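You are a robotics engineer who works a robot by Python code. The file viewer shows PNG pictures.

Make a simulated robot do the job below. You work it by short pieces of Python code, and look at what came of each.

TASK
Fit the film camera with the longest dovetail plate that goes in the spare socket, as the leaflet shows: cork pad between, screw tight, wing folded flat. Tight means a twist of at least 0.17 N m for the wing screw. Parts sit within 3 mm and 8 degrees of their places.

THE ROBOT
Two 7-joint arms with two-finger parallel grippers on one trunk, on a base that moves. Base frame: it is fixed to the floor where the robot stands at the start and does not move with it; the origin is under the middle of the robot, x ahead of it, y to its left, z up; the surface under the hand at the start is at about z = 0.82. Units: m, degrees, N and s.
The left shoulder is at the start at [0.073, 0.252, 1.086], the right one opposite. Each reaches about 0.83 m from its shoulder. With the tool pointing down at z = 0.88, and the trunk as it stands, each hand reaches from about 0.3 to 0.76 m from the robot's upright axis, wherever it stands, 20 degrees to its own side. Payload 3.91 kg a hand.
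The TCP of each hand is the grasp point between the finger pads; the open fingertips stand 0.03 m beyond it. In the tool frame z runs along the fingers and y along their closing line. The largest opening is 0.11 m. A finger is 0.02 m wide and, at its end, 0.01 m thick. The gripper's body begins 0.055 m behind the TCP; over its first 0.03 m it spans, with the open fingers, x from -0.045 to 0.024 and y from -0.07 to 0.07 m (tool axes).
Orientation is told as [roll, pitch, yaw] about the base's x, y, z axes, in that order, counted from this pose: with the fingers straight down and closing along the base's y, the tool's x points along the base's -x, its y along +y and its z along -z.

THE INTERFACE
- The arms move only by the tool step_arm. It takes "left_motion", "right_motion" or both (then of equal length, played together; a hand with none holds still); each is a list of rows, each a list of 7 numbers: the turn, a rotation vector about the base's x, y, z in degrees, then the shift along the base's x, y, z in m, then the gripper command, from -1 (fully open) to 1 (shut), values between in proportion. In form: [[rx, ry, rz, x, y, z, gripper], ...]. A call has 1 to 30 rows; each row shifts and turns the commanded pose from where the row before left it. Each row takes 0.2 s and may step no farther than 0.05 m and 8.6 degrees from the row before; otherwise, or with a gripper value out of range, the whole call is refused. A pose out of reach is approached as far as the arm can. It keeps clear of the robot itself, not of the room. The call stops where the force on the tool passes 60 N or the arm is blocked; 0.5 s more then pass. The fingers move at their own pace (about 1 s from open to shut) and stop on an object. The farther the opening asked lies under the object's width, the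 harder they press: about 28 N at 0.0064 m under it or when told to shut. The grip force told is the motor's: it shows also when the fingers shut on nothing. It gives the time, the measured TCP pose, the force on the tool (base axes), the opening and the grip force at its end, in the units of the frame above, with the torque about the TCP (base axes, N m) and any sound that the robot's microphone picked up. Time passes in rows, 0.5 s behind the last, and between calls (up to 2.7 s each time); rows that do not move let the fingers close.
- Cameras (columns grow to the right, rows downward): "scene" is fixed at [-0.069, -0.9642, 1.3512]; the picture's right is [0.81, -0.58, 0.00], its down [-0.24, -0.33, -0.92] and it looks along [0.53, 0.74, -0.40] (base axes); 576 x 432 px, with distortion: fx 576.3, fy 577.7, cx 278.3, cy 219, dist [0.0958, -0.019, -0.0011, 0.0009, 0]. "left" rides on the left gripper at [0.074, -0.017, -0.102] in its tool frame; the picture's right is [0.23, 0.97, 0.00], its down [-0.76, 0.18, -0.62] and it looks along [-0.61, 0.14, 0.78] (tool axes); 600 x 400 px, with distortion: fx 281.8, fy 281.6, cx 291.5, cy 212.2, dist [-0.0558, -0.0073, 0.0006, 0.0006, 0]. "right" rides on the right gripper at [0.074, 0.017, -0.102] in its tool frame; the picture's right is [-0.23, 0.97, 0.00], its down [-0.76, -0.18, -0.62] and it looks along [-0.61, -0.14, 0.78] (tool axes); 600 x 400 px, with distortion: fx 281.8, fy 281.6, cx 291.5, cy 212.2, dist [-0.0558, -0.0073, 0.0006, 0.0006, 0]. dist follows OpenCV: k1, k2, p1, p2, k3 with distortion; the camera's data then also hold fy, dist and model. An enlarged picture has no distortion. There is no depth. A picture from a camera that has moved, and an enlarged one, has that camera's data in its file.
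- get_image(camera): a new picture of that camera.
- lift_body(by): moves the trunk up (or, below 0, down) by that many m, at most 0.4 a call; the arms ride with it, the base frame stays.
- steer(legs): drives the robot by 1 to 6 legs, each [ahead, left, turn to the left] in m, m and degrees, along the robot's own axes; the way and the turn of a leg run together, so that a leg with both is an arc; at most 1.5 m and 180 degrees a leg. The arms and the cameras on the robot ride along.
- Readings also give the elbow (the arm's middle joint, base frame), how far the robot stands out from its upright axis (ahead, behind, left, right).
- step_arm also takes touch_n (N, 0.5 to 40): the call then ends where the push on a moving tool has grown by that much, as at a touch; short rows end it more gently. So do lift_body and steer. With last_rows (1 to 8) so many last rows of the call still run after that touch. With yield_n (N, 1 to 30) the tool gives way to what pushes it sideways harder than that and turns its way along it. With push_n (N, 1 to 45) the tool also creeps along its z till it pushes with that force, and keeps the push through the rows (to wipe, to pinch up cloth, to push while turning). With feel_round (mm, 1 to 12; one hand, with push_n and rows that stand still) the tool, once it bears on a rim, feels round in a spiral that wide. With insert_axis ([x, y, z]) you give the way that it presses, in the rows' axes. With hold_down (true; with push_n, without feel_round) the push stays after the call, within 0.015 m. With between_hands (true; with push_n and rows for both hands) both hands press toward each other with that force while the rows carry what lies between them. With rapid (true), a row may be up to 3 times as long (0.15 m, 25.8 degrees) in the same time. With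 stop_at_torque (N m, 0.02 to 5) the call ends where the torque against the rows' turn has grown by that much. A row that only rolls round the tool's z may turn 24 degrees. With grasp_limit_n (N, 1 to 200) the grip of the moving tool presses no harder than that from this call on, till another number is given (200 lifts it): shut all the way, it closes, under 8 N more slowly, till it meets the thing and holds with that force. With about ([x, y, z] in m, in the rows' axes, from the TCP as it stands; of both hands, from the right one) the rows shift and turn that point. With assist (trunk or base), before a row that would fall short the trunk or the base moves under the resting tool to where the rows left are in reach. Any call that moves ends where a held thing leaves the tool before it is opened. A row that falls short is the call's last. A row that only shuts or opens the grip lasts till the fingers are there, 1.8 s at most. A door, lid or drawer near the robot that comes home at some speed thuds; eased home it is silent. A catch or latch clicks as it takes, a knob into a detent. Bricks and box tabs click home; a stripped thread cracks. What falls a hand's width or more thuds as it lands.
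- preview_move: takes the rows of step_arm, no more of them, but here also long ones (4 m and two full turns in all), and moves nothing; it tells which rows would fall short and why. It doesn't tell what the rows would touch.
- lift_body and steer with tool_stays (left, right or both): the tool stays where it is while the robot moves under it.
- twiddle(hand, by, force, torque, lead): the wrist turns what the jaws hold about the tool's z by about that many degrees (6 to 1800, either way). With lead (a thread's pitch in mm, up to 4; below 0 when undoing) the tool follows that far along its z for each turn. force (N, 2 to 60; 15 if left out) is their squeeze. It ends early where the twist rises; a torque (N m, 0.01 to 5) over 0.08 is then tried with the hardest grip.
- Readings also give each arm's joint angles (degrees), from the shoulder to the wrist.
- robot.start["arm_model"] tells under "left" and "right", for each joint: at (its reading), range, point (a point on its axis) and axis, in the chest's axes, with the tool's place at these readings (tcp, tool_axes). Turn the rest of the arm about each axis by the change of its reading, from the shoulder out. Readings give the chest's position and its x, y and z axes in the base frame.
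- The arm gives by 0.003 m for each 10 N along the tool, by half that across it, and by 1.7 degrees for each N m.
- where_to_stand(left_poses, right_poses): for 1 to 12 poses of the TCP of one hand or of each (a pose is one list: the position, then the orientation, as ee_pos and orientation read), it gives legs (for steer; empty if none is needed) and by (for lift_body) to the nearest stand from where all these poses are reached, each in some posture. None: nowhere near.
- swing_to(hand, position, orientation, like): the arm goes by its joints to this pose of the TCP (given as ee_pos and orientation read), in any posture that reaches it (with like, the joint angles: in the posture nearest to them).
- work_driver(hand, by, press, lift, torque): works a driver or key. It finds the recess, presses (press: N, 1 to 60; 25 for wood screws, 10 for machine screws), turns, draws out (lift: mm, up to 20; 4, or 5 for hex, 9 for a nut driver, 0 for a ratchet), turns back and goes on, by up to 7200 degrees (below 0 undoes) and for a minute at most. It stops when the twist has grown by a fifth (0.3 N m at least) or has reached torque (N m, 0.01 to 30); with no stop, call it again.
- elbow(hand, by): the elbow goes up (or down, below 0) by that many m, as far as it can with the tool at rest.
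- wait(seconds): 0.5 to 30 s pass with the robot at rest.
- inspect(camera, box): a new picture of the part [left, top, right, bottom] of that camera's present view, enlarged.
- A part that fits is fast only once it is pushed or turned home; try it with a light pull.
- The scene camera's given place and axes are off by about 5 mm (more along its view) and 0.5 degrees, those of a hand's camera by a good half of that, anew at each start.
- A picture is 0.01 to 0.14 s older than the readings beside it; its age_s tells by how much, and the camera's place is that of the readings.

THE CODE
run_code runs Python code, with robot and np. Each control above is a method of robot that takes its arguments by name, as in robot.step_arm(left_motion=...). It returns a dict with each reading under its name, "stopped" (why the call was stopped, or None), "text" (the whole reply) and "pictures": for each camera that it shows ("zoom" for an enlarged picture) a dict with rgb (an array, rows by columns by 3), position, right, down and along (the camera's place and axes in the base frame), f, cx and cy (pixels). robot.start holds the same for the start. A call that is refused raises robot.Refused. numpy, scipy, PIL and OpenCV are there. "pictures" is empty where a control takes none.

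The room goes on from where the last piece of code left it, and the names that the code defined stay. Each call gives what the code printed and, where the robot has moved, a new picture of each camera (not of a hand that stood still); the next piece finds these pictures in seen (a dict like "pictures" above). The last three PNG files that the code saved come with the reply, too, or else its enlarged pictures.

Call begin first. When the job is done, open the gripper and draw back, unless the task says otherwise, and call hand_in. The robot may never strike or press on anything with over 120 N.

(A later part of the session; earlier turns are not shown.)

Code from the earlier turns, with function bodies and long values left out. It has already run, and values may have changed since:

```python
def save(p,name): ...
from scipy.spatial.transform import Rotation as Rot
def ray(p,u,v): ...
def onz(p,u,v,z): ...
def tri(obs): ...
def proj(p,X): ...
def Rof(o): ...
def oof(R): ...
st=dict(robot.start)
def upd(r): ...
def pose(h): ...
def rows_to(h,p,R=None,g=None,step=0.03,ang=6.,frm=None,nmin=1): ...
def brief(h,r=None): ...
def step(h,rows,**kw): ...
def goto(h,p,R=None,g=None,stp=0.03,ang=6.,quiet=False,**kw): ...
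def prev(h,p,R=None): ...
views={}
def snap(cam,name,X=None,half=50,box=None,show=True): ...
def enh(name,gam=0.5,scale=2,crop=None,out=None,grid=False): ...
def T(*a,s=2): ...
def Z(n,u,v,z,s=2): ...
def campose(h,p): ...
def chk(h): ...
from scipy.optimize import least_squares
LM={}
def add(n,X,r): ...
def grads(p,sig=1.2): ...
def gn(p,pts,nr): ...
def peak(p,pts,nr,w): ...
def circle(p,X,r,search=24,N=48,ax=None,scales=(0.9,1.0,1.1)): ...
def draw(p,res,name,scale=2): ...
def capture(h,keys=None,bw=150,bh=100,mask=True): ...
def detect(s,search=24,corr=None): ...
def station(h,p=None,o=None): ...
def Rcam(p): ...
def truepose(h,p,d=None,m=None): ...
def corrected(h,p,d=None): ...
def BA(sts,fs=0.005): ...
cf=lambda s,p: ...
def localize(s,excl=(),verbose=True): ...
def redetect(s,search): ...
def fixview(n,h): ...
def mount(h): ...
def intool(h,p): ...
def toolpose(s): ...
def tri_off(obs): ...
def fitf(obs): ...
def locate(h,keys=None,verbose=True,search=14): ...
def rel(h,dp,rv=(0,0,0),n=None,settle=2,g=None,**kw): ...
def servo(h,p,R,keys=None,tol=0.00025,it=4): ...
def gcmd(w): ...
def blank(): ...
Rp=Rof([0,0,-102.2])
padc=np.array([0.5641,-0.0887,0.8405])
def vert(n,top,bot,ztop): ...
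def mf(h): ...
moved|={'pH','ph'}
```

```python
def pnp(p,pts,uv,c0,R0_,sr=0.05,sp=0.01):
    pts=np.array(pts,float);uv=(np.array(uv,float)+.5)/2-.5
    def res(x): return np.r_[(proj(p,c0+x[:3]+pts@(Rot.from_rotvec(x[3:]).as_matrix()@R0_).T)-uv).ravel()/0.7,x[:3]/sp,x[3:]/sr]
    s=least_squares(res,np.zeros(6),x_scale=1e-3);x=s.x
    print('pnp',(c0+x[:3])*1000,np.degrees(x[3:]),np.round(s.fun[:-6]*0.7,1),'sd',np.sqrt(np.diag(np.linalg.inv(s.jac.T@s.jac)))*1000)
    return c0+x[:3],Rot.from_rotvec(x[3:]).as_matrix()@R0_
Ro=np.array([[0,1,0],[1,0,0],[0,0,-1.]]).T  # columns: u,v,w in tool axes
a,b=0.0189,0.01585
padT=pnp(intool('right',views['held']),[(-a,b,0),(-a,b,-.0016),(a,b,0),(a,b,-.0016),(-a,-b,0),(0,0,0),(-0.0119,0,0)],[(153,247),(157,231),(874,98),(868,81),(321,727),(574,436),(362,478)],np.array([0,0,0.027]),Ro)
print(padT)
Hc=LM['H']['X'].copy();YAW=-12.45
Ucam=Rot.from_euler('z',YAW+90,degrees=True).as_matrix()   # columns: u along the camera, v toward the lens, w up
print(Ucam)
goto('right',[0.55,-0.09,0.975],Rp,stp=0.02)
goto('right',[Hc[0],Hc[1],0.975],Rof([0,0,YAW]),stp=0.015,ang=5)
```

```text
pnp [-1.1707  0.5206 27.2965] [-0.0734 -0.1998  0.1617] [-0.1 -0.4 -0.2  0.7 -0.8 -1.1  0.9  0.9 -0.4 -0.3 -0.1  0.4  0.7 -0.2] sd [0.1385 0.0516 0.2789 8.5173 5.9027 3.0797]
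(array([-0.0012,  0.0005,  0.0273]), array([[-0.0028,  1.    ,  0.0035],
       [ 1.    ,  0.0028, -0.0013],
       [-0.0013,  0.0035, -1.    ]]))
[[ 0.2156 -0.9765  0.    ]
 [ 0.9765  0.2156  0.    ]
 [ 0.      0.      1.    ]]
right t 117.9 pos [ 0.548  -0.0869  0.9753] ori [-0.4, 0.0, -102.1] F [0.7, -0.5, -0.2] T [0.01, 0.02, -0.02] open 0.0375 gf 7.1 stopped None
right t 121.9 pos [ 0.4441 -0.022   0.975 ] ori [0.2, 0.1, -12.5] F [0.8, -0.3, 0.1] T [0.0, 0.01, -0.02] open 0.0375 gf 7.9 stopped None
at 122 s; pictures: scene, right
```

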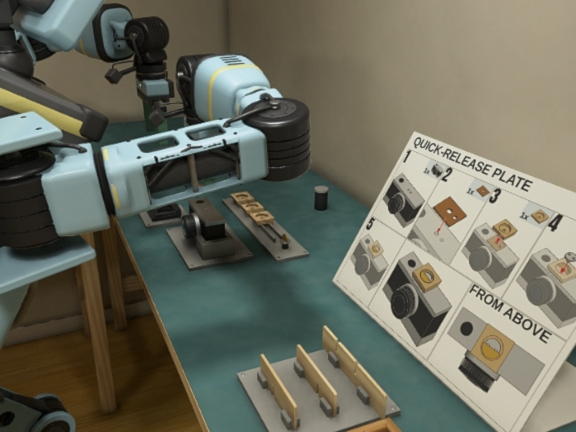

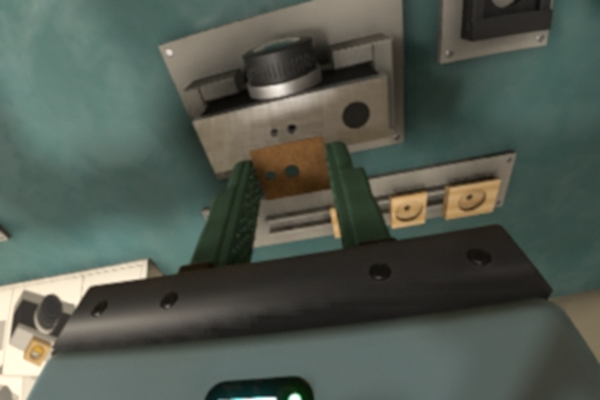

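```python
def tool_for(objT,pos,U=None,level=True):
    U=Ucam if U is None else U
    R=U@objT[1].T
    if level: R=Rof([0,0,oof(R)[2]])
    return np.array(pos)-R@objT[0],R
p,R=tool_for(padT,Hc+[0,0,0.0016+0.030]);print(p,oof(R))
rel('right',p-pose('right')[0])
s=servo('right',p,R,it=2)
p,R=tool_for(padT,Hc+[0,0,0.0016+0.004])
rel('right',p-s['tool'][0])
s=servo('right',p,R,it=3)
views['held']=robot.inspect(camera='right',box=[230,110,410,230])['pictures']['zoom'];enh('held',0.8)
```

```text
[ 0.4406 -0.0198  0.9596] [  0.       0.     -12.2884]
loc d [ 0.0422  0.411   0.1272  0.4818 -1.8239  0.6502] {'c1': 0.1, 'c4': 0.4, 'dot': 0.2, 'Bh': 0.4, 'Ch': 0.3, 's3': 4.6, 's4': 3.2, 't4': 0.9}
tool by landmarks [ 0.441  -0.0192  0.9595] [  0.0396   0.0996 -12.6295] reading [ 0.4394 -0.0196  0.9602] [0.0, 0.3, -12.6]
err mm [-0.4439 -0.5855  0.0691] deg [-0.0601 -0.0887  0.3411] 8
err mm [-0.5411 -0.5176 -0.4975] deg [-0.0911 -0.0999  0.3523] 7
loc d [ 0.0561  0.1824 -0.5484 -2.7617  1.7334  1.8414] {'c1': 0.0, 'h': 23.3, 'dot': 2.2, 's3': 0.4}
tool by landmarks [ 0.4396 -0.0217  0.9334] [ -0.0359   0.2326 -12.6833] reading [ 0.4379 -0.022   0.9335] [0.0, 0.2, -12.6]
err mm [0.941  1.8906 0.1912] deg [-0.0153 -0.2349  0.3948] 4
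err mm [ 0.2524 -1.3062 -1.5645] deg [-0.0764 -0.0995 -0.137 ] 6
err mm [0.0036 0.0077 1.1172] deg [ 0.3144  0.2086 -0.1353] 4
at 126 s; pictures: scene, right, held_e.png
```

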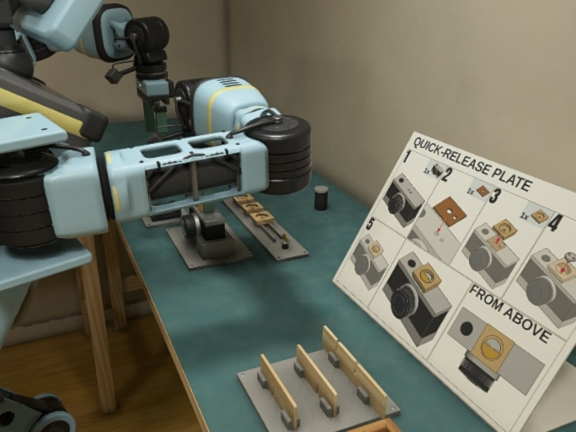

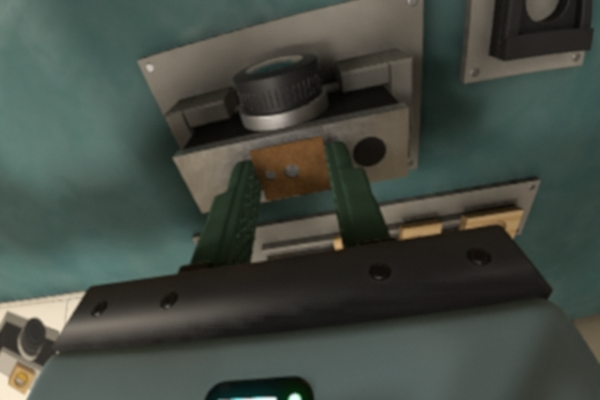

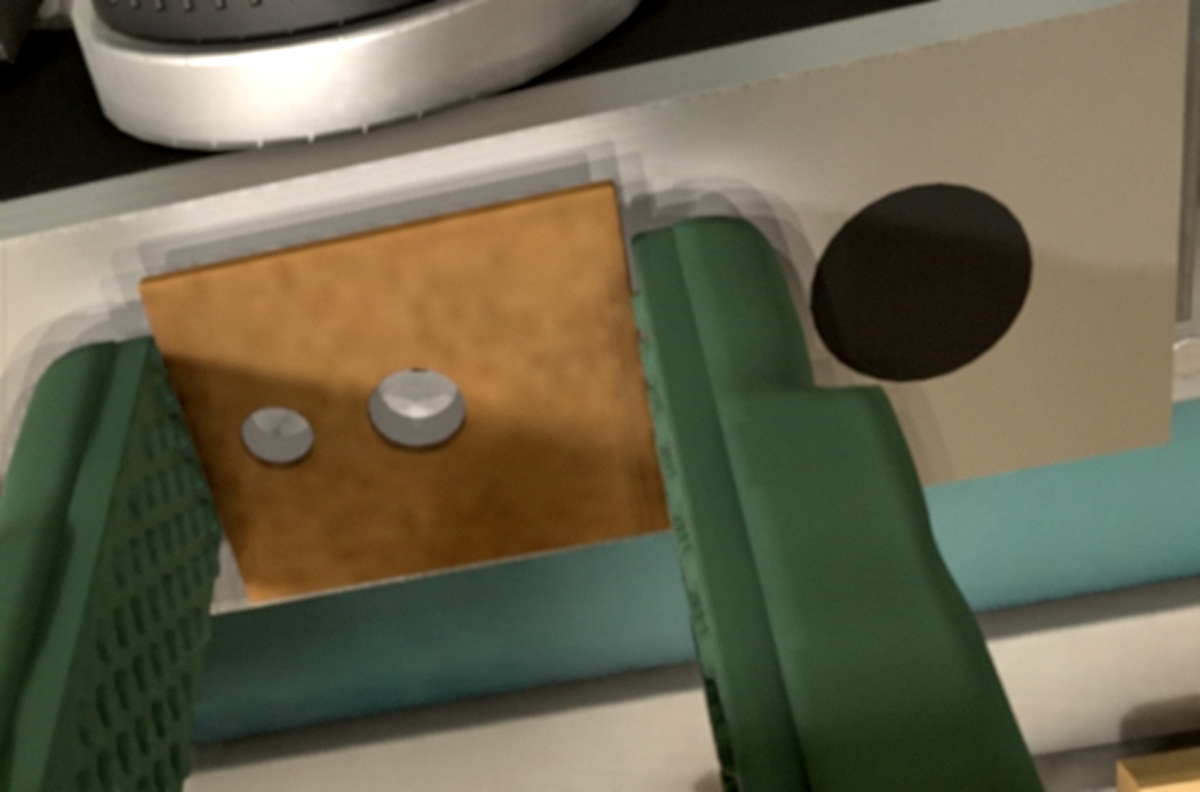

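```python
r=step('right',[[0,0,0,0,0,-0.0006,1.0]]*10,touch_n=1.5);brief('right');print(mf('right'))
s=locate('right',keys=['c1','c3','c4','dot','s3','s4','t3','t4'])
print('pad centre',s['tool'][0]+s['tool'][1]@padT[0]-Hc)
views['held']=robot.inspect(camera='right',box=[240,135,345,205])['pictures']['zoom'];enh('held',0.8)
```

```text
STOPPED stopped in row 6 (right hand): the force on the tool changed by as much as was asked; the commanded pose now lies on the row's line, as far along as the tool got
right t 127.7 pos [ 0.4398 -0.0195  0.9285] ori [-0.1, -0.3, -12.2] F [0.2, -0.5, 0.0] T [-0.03, 0.01, -0.04] open 0.0375 gf 7.7 stopped stopped in row 6 (right hand): the force on the tool changed by as much as was asked; the commanded pose now lies on the row's line, as far along as the tool got
[0.08 0.04 0.18]
loc d [ 0.9103  0.3237 -0.5081  0.2475 -0.3501  0.1567] {'c1': 0.1, 'dot': 0.1, 's3': 4.9}
tool by landmarks [ 0.4405 -0.0196  0.9304] [ -0.1864  -0.3929 -12.2092] reading [ 0.4397 -0.0194  0.9285] [-0.1, -0.3, -12.2]
pad centre [0.0001 0.0001 0.0024]
at 128 s; pictures: scene, held_e.png
```

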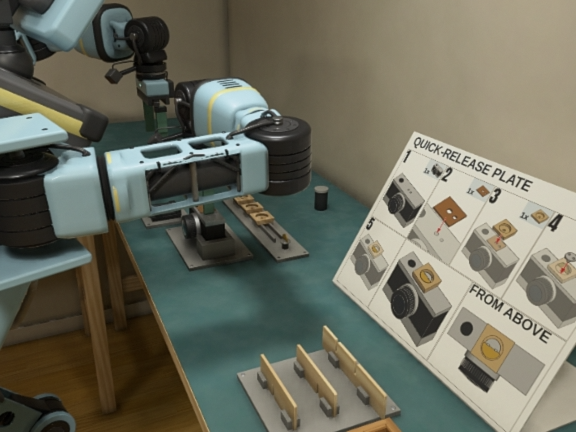

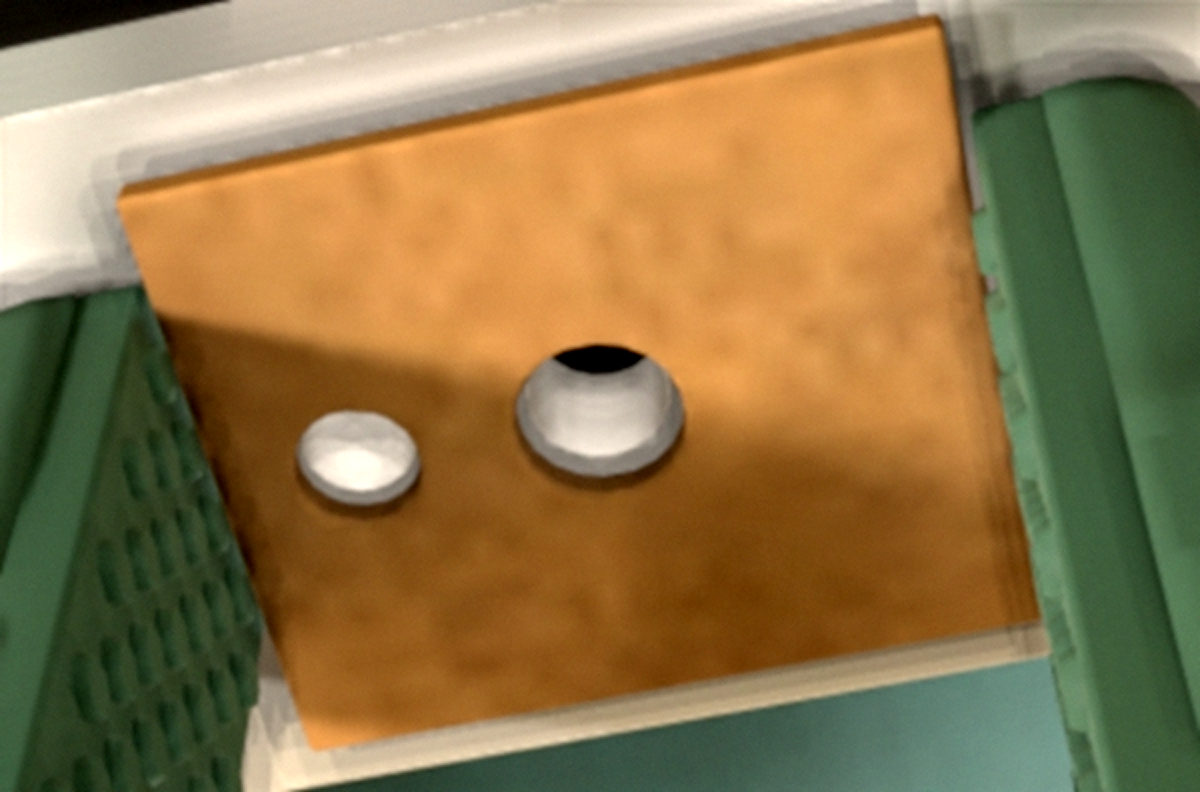

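```python
step('right',[[0,0,0,0,0,0,gcmd(0.045)]]*5);brief('right')
rel('right',[0,0,0.03],n=5)
goto('right',[Hc[0]+0.005,Hc[1],0.965],Rof([0,28,YAW]),g=-1)
s=locate('right')
z=snap('right','padon',Hc,half=42,show=False);views['padonc']=corrected('right',z,s['d']);enh('padon',0.8)
for nm,X,r_ in (('pH',Hc+[0,0,0.0016],0.00385),('ph',LM['h']['X']+[0,0,0.0016],0.00297)):
    c=circle(views['padonc'],X,r_,8,scales=(1.0,));print(nm,(onz(views['padonc'],*c['uv'],X[2])-X)*1000,c['s'],c['inl'])
```

```text
right t 129.8 pos [ 0.4405 -0.0209  0.9299] ori [-0.1, -0.3, -12.2] F [0.0, -0.3, -0.3] T [-0.01, -0.01, -0.01] open 0.0455 gf 0.0 stopped None
right t 132.7 pos [ 0.4484 -0.02    0.9647] ori [0.3, 28.0, -12.3] F [0.1, 0.3, 0.2] T [0.05, 0.01, -0.03] open 0.1099 gf 0.0 stopped None
loc d [ 0.204  -1.4771 -0.6491  1.5818 -2.1065  0.3158] {'c1': 0.2, 'H': 1.0, 'h': 0.6, 'c2': 0.0, 'c4': 0.6, 'dot': 1.1, 's1': 0.4, 'c3': 0.9, 's3': 1.7, 's4': 0.5, 's2': 0.7}
tool by landmarks [ 0.4487 -0.0206  0.9639] [  0.4448  27.9816 -12.2714] reading [ 0.4484 -0.02    0.9647] [0.3, 28.0, -12.3]
pH [-0.5944  0.1718  0.    ] 0.9897278906743199 0.7083333333333334
ph [-0.2505  0.0366  0.    ] 0.9794781589655184 0.7291666666666666
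at 133 s; pictures: scene, right, padon_e.png
```

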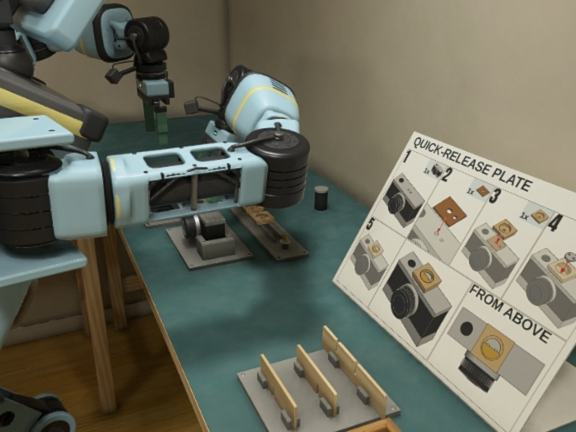

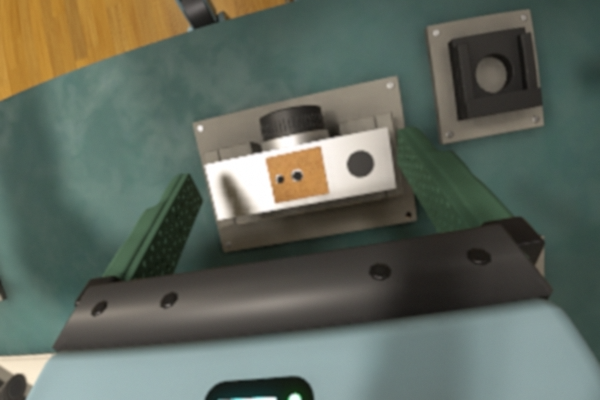

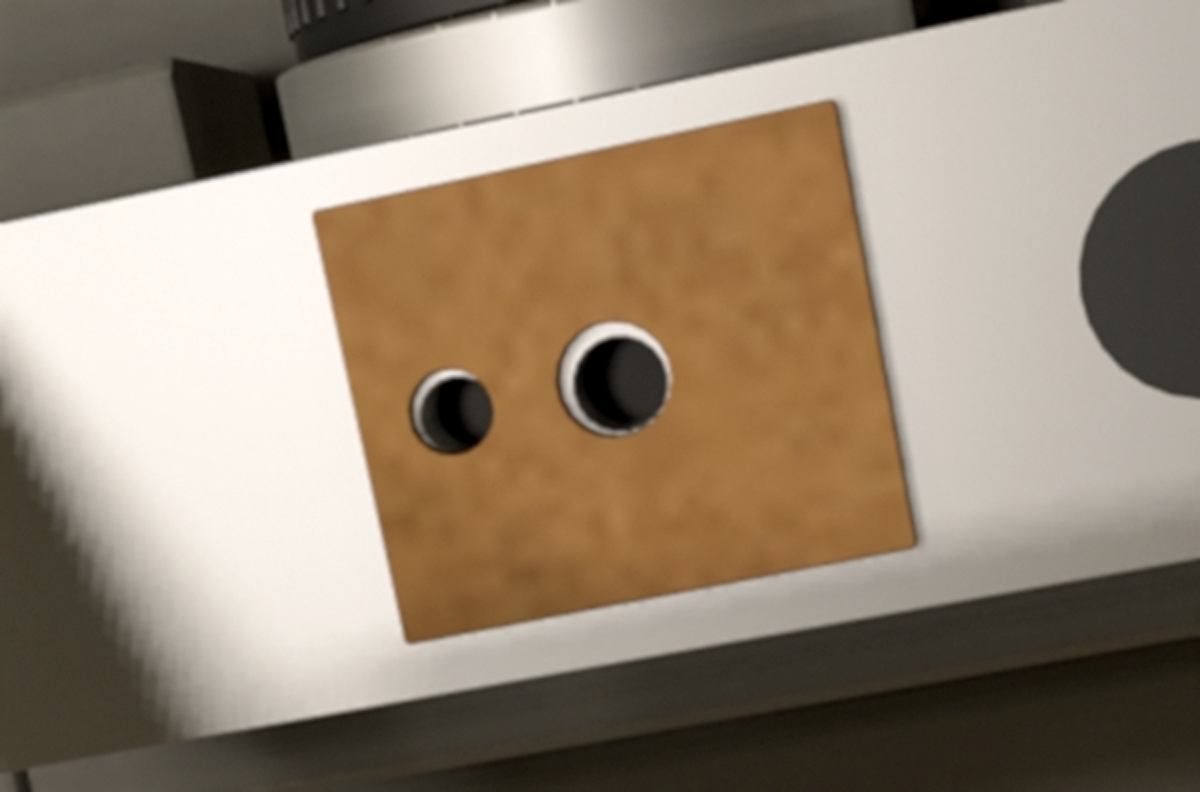

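```python
moved|={'H','h'}
Ac=np.array([0.5809,-0.0145,0.8485]);Ra=Rof([0,0,-12.4])
goto('right',[Hc[0]+0.02,Hc[1],0.98],Ra)
goto('right',[Ac[0],Ac[1],0.97],Ra,g=gcmd(0.052))
goto('right',Ac+[0,0,0.050],Ra)
s=servo('right',Ac+[0,0,0.040],Ra,it=3,tol=0.0005)
snap('right','pa',Ac,half=70,show=False);enh('pa',0.8)
print(st['right_joint angles'])
```

```text
right t 134.2 pos [ 0.462  -0.0209  0.9803] ori [0.1, 0.1, -12.4] F [-0.8, 1.2, 0.0] T [-0.02, -0.01, 0.0] open 0.1099 gf 0.0 stopped None
right t 135.6 pos [ 0.5807 -0.0138  0.9682] ori [-0.3, 0.1, -12.5] F [1.4, 0.5, 0.2] T [0.01, 0.0, 0.01] open 0.0888 gf 0.1 stopped None
right t 136.7 pos [ 0.5811 -0.014   0.8977] ori [0.3, -0.1, -12.3] F [0.3, 0.0, -0.8] T [-0.01, 0.01, 0.01] open 0.0722 gf 0.1 stopped None
loc d [-0.2291  1.1672  0.6216 -2.5164  2.8879  0.321 ] {'c2': 0.4, 't1': 1.3, 't2': 0.5, 'Ar': 0.3, 'Ah': 0.1, 'Br': 1.5, 'Bh': 1.1, 'Cr': 0.3, 'Ch': 0.4}
tool by landmarks [ 0.5819 -0.0137  0.8978] [  0.2607  -0.0207 -12.3519] reading [ 0.5811 -0.014   0.8977] [0.3, -0.1, -12.3]
err mm [-0.9829 -0.8015 -9.3223] deg [-0.2502  0.0761 -0.0481] 9
err mm [ 0.5949  0.9782 -0.8786] deg [ 0.0963 -0.2041 -0.0908] 9
err mm [0.0323 0.1603 0.1596] deg [ 0.0988 -0.1992 -0.0838] 8
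[119.0, 8.1, -88.5, 69.5, -92.1, 90.7, -106.4]
at 140 s; pictures: scene, right, pa_e.png
```

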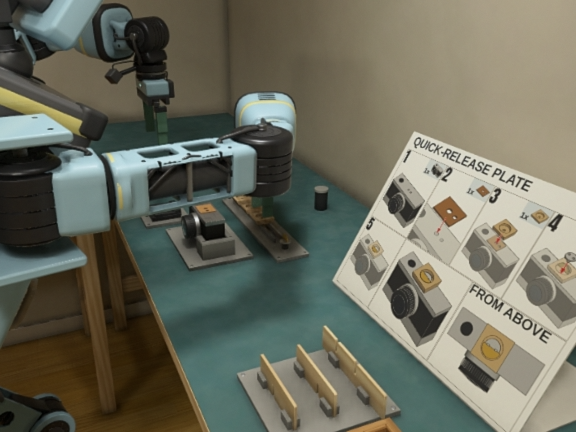

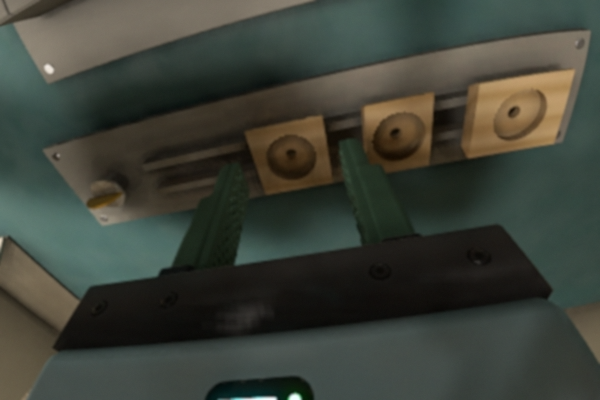

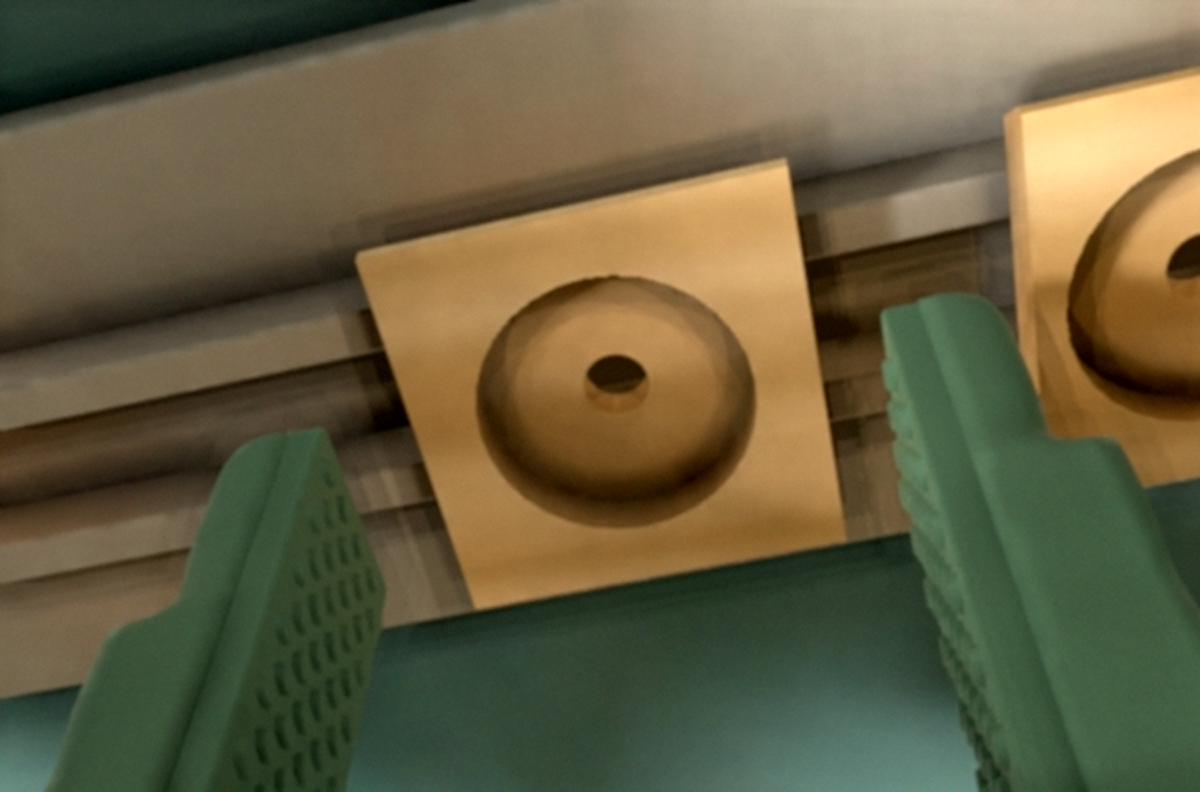

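```python
brief('right')
r=rel('right',[0,0,-0.0175],n=9,touch_n=4);brief('right')
s=locate('right');print((s['tool'][0]-Ac)*1000)
assert abs(st['right_opening']-0.052)<0.003 and not st['stopped']
r=step('right',[[0,0,0,0,0,0,1.0]]*7,grasp_limit_n=20);brief('right');print(mf('right'))
moved|={'Ar','Ah'}
rel('right',[0,0,0.010],n=5,settle=0);rel('right',[0,0,0.04]);brief('right')
views['held']=robot.inspect(camera='right',box=[225,125,360,215])['pictures']['zoom'];enh('held',0.8)
```

```text
right t 139.7 pos [ 0.5806 -0.0156  0.8879] ori [-0.1, 0.0, -12.2] F [0.6, -0.3, 1.3] T [0.02, 0.0, 0.0] open 0.0521 gf 0.0 stopped None
right t 142.1 pos [ 0.5793 -0.014   0.8722] ori [0.0, -0.5, -12.3] F [0.7, 0.2, 0.3] T [-0.01, 0.02, -0.03] open 0.0521 gf 0.0 stopped None
loc d [ 0.0542 -0.1314 -0.8262  0.1474  1.4011  0.0175] {'c2': 0.1, 't1': 0.6, 't2': 0.5, 'Ar': 0.3, 'Ah': 0.3, 'Br': 0.5, 'Bh': 0.2, 'Ch': 0.3, 'Cr': 0.4}
tool by landmarks [ 0.5811 -0.0137  0.8724] [  0.0251  -0.2834 -12.318 ] reading [ 0.5793 -0.014   0.8722] [0.0, -0.5, -12.3]
[ 0.1568  0.8337 23.8857]
right t 144.1 pos [ 0.5793 -0.014   0.8724] ori [0.1, -0.5, -12.3] F [0.4, 0.3, 0.4] T [0.04, 0.0, 0.01] open 0.0414 gf 18.2 stopped None
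[-0.07  0.38  0.27]
right t 147.5 pos [ 0.5809 -0.0138  0.9243] ori [0.1, -0.5, -12.3] F [-0.1, 0.3, -0.1] T [0.03, 0.04, -0.01] open 0.0414 gf 17.8 stopped None
at 148 s; pictures: scene, right, held_e.png
```

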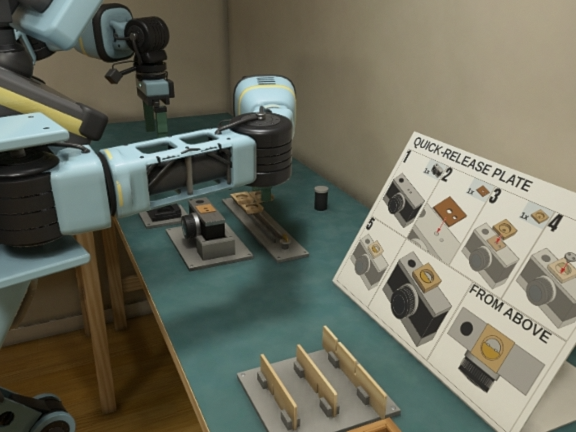

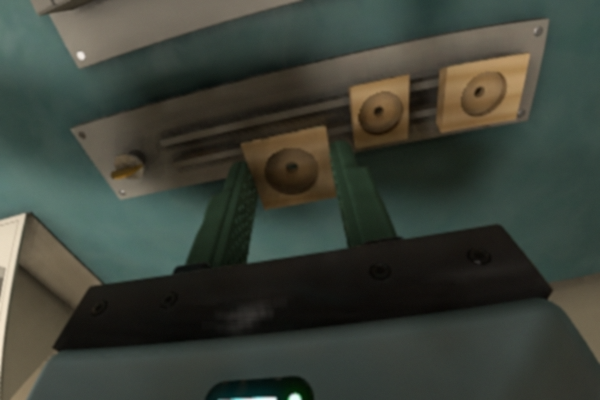

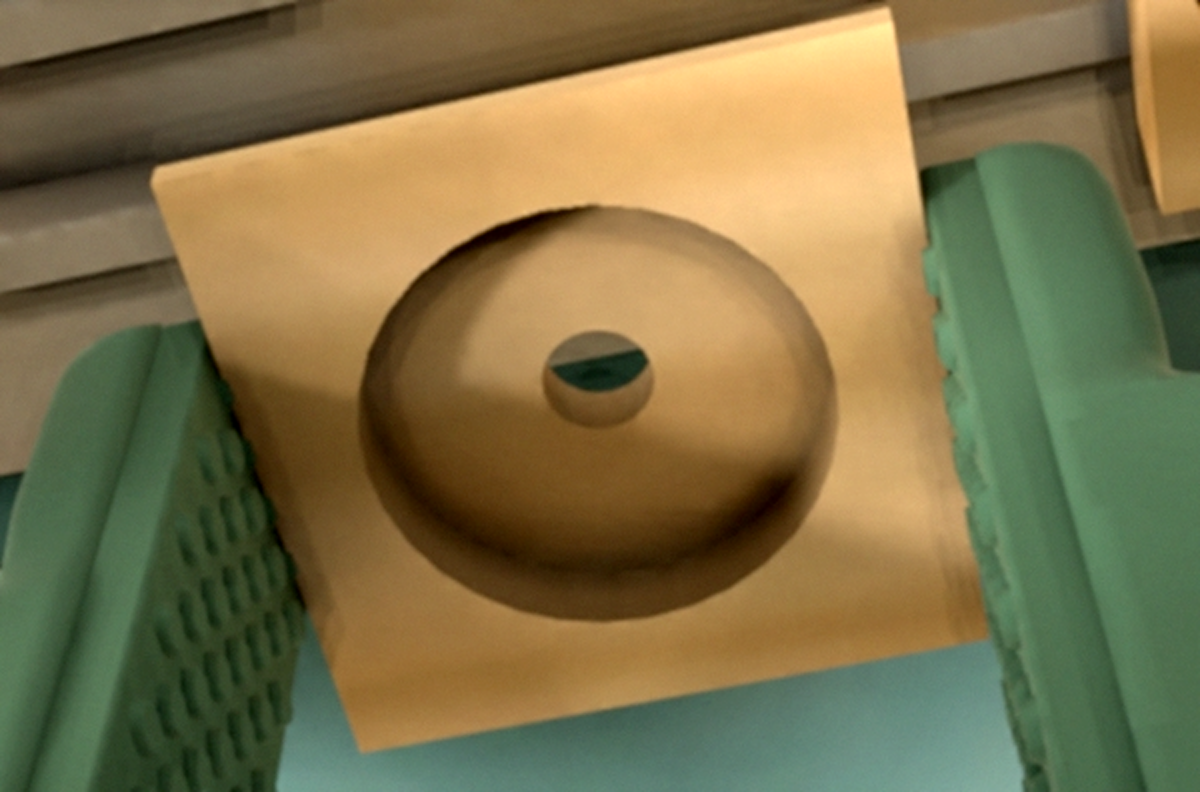

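```python
Rt=np.array([[0,1,0],[1,0,0],[0,0,-1.]]).T
a=0.0209
plT=pnp(intool('right',views['held']),[(-a,a,0),(a,a,0),(-a,-a,0),(0,0,0),(0,0,-0.0054)],[(149,186),(893,24),(361,752),(598,405),(598,379)],np.array([0,0,0.024]),Rt)
Rl=Rof([0,-42,-30])
prev('left',[0.42,0.19,0.99],Rl)
goto('left',[0.42,0.19,0.99],Rl)
goto('right',[0.54,0.0,1.12],Ra,stp=0.02)
X=pose('right')[0]+[0,0,-0.033]
snap('left','under',X,half=36,show=False);enh('under',0.7)
```

```text
pnp [ 0.0827  0.7937 24.4486] [1.8    1.5242 0.2594] [ 1.7 -0.4 -0.5 -3.1 -0.2 -2.3  0.2  8.  -1.3 -2.1] sd [0.1524 0.0567 0.2965 7.5698 5.248  2.4547]
left hand would fall short: row 6 (row 6: joint 4 at its end (1 is at the shoulder); short by 0.006 m and 5.0 degrees; the last pose is in reach with the trunk moved by -0.1 m; with assist the robot looks for a place from which the rows are in reach)
left t 149.4 pos [0.4259 0.1917 0.9934] ori [-0.6, -37.7, -27.8] F [0.2, 1.0, -0.1] T [0.0, 0.02, 0.0] open 0.11 gf 0.0 stopped None
right t 152.0 pos [ 0.5416 -0.0012  1.1185] ori [-0.1, 0.0, -12.6] F [0.1, 0.2, 0.5] T [0.0, -0.04, -0.01] open 0.0413 gf 18.3 stopped None
at 152 s; pictures: scene, right, left, under_e.png
```

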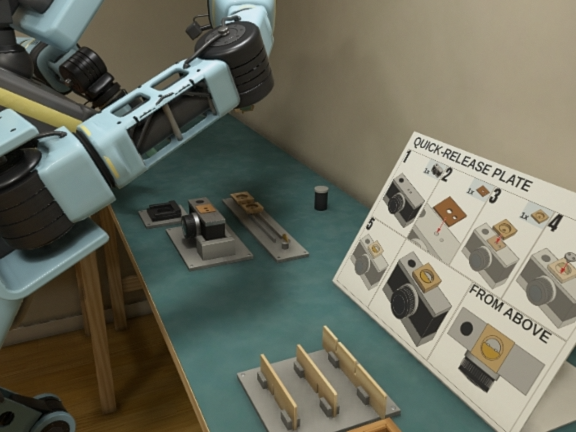

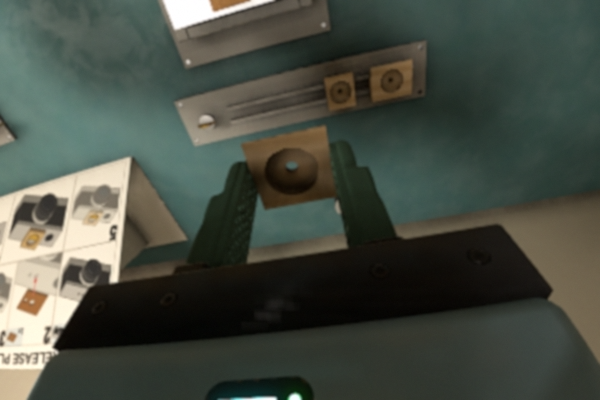

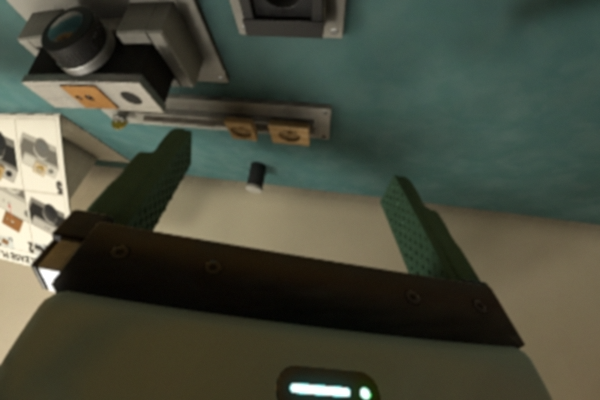

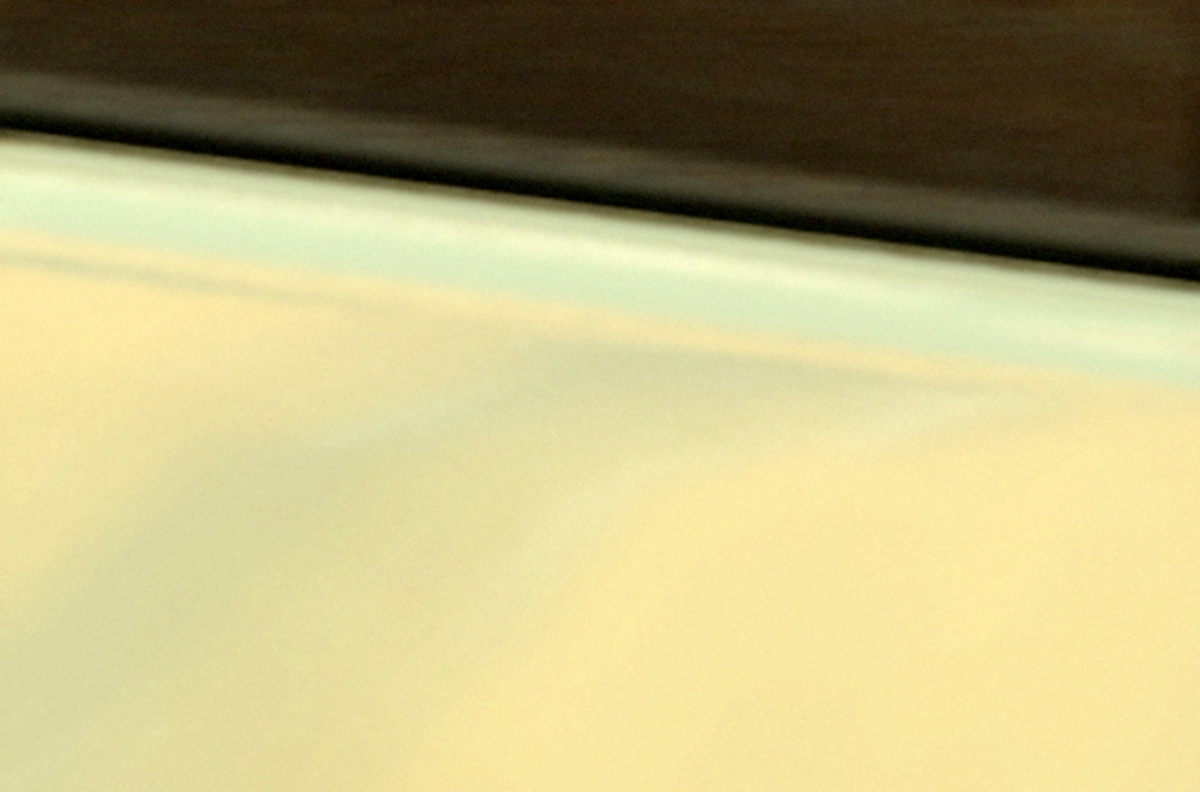

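```python
Rv=Rof([25,20,-12])
prev('right',[0.54,0.03,1.0],Rv)
goto('right',[0.54,0.03,1.0],Rv,stp=0.02,ang=4)
p_,R_=pose('right');X=p_+R_@[0,0,0.035]
z=snap('left','under',X,half=36,show=False);enh('under',0.7)
```

```text
every row is in reach
right t 154.1 pos [0.5383 0.0318 0.9993] ori [25.4, 20.3, -11.9] F [1.1, -0.2, -0.9] T [-0.02, -0.01, 0.03] open 0.041 gf 17.9 stopped None
at 154 s; pictures: scene, right, under_e.png
```

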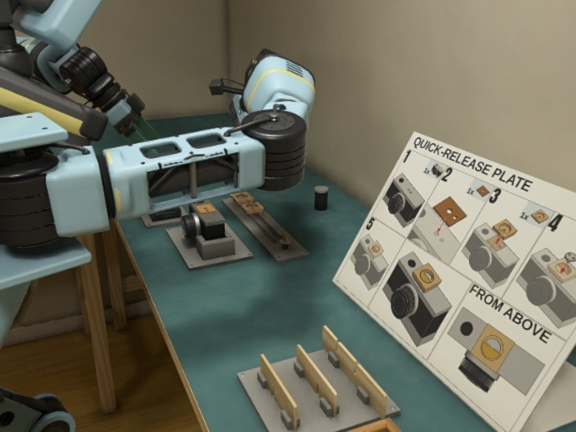

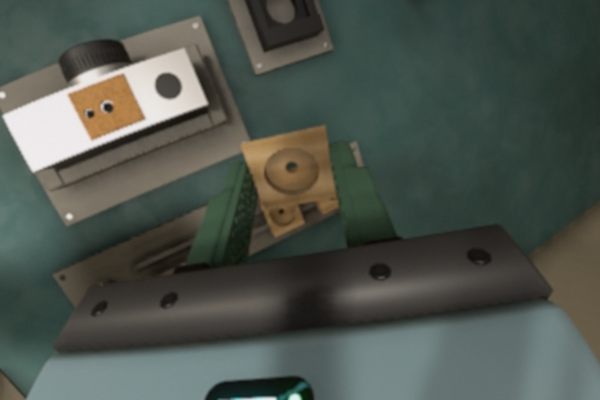

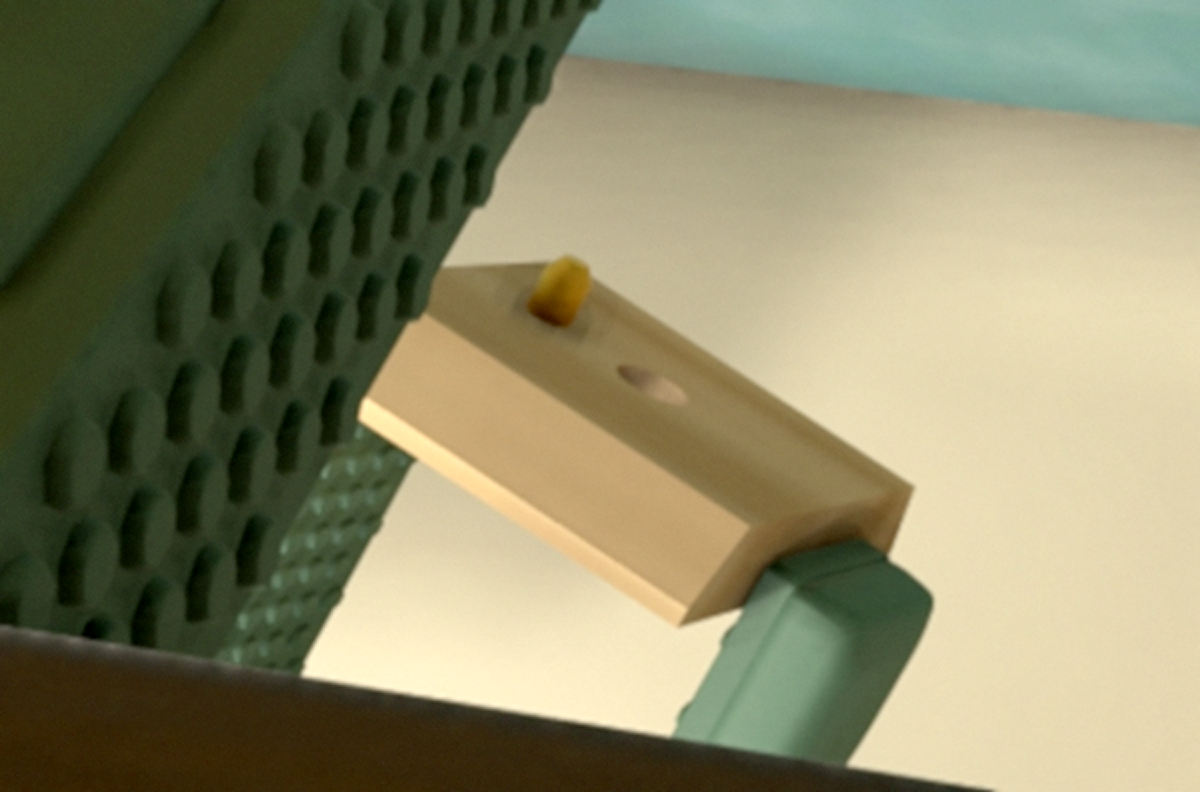

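```python
def seg(a,b,n=20):
    a=np.array(a,float);b=np.array(b,float);t=np.linspace(0,1,n)[:,None];return a+t*(b-a),np.tile((b-a)/np.linalg.norm(b-a),(n,1))
def arc(c,r,a0=0,a1=360,n=40):
    th=np.radians(np.linspace(a0,a1,n,endpoint=False));return np.array(c)+r*np.c_[np.cos(th),np.sin(th),0*th],np.c_[-np.sin(th),np.cos(th),0*th]
def edgefit(p,parts,c0,R0_,ws=(6,3,2.5),sr=(0.03,0.03,0.03),sp=(0.005,)*3,out=None):
    Pm=np.concatenate([a for a,b in parts]);Tm=np.concatenate([b for a,b in parts]);x=np.zeros(6)
    W=lambda x,Q:c0+x[:3]+Q@(Rot.from_rotvec(x[3:]).as_matrix()@R0_).T
    for w in ws:
        uv=proj(p,W(x,Pm));tg=proj(p,W(x,Pm+Tm*1e-4))-uv;nr=np.c_[tg[:,1],-tg[:,0]];nr/=np.linalg.norm(nr,axis=1)[:,None]
        t,m,ok=peak(p,uv,nr,w);ok&=m>0.006;e=uv+t[:,None]*nr
        def res(x):
            r=((proj(p,W(x,Pm))-e)*nr).sum(1)[ok]/0.5
            return np.r_[np.sign(r)*np.sqrt(np.log1p(r*r))*0.5,x[:3]/np.array(sp),x[3:]/np.array(sr)]
        def res1(x): return np.r_[((proj(p,W(x,Pm))-e)*nr).sum(1)[ok]*0.5,x[:3]/np.array(sp),x[3:]/np.array(sr)]
        if w==ws[0]: x=least_squares(res1,x,x_scale=1e-3,loss='soft_l1').x
        x=least_squares(res,x,x_scale=1e-3).x
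    r=((proj(p,W(x,Pm))-e)*nr).sum(1)
    print('edgefit',(c0+x[:3])*1000,'rot',np.degrees(x[3:]),'ok',ok.mean().round(2),'med',np.median(np.abs(r[ok])).round(2))
    if out: draw(p,[proj(p,W(x,Pm))],out)
    p.pop('g',None)
    return c0+x[:3],Rot.from_rotvec(x[3:]).as_matrix()@R0_
a=0.0209
PL=[seg((-a+.002,-a,0),(a-.004,-a,0)),seg((-a,a-.001,0),(-a,a-.008,0),8),seg((-a,-a+.001,0),(-a,-a+.007,0),8),seg((a,a-.001,0),(a,a-.008,0),8),seg((-a+.002,a,-0.002),(a-.002,a,-0.002)),arc((0,0,0),0.01435),arc((0,0,-0.0054),0.0033,n=20)]
p,R=tool_for(plT,Hc+[0,0,0.0016+0.010+0.045])
goto('right',[0.50,0.0,1.0],Ra,stp=0.02,ang=4)
goto('right',p,R,stp=0.015)
views['held']=robot.inspect(camera='right',box=[225,122,360,212])['pictures']['zoom']
plT=edgefit(intool('right',views['held']),PL,np.array([0.0003,0.0007,0.024]),Rt,out='fit.png')
```

```text
right t 156.4 pos [ 0.5002 -0.0018  1.0014] ori [-0.2, 0.1, -12.5] F [0.8, -0.7, -1.1] T [-0.02, -0.01, 0.01] open 0.041 gf 17.6 stopped None
right t 157.9 pos [ 0.4395 -0.0187  0.9802] ori [-0.3, -0.1, -11.9] F [-0.5, 0.4, -0.2] T [-0.02, 0.02, 0.02] open 0.041 gf 17.5 stopped None
edgefit [ 0.2768  0.7493 23.6027] rot [ 0.3627  0.4692 -0.01  ] ok 1.0 med 0.17
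at 158 s; pictures: scene, right, fit.png
```

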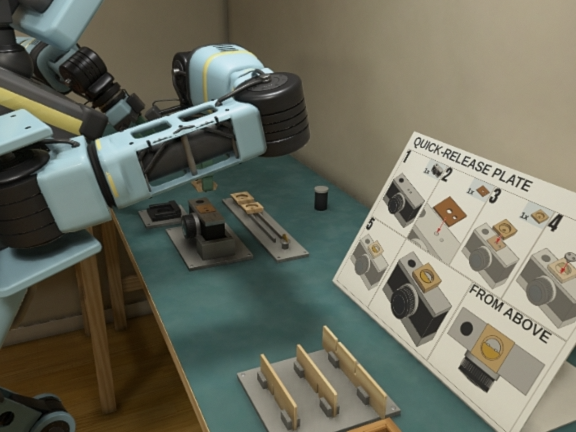

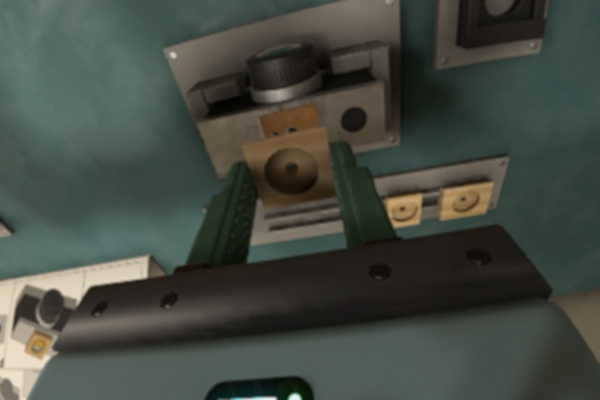

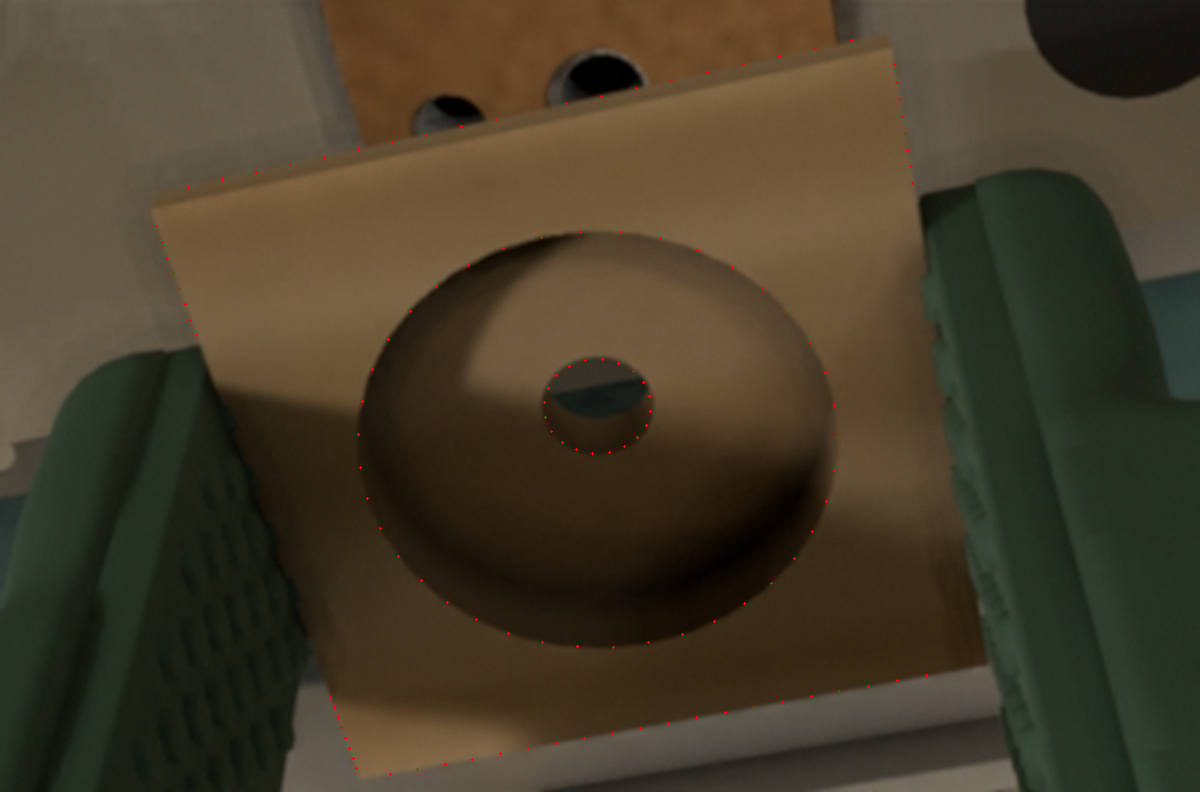

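```python
KC=['c1','c3','c4','dot','s3','s4','t3','t4','Bh','Ch','Br','Cr']
Ptop=Hc+[0,0,0.0016+0.0098]
def stage(h,objT,target,keys,U=None,level=False,**kw):
    s=locate(h,keys,verbose=False);q,Q=s['tool']
    p,R=tool_for(objT,target,U,level)
    rv=Rot.from_matrix(R@Q.T).as_rotvec(degrees=True)
    print('obj off (mm)',(q+Q@objT[0]-target)*1000,'rot need',rv,list(s['obs']))
    return p-q,rv
for hgt in (0.030,0.018,0.011,0.008):
    dp,rv=stage('right',plT,Ptop+[0,0,hgt],KC);rel('right',dp,rv,n=4)
dp,rv=stage('right',plT,Ptop+[0,0,0.008],KC);brief('right')
views['held']=robot.inspect(camera='right',box=[215,100,410,230])['pictures']['zoom'];enh('held',0.8)
```

```text
obj off (mm) [-1.3956  1.1341 15.4052] rot need [ 0.5166 -0.3819 -0.5972] ['c1', 'c4', 'dot', 'Br', 'Cr', 'Bh', 'Ch', 's3', 's4']
obj off (mm) [ 0.0842 -0.5367 11.7821] rot need [ 0.073  -0.1064 -0.0919] ['c1', 'c4', 'dot', 't3', 'Bh', 'Ch', 's3', 's4']
obj off (mm) [1.1887 0.51   8.0446] rot need [-0.4051  0.1751 -0.0933] ['c1', 'c4', 'dot', 't3', 't4', 'Bh', 'Ch', 's3', 's4']
obj off (mm) [-0.9923 -0.511   2.3497] rot need [ 0.1357 -0.0328  0.3739] ['c1', 'c4', 'dot', 's3', 't3', 'Ch']
obj off (mm) [ 0.7795 -0.5533  0.1816] rot need [-0.0056 -0.1602 -0.1308] ['c1', 'c4', 'dot', 's3', 'Ch']
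right t 163.1 pos [ 0.4419 -0.02    0.9438] ori [0.3, -0.3, -12.5] F [-0.1, 0.2, -0.1] T [0.03, 0.03, -0.01] open 0.041 gf 17.7 stopped None
at 163 s; pictures: scene, right, held_e.png
```

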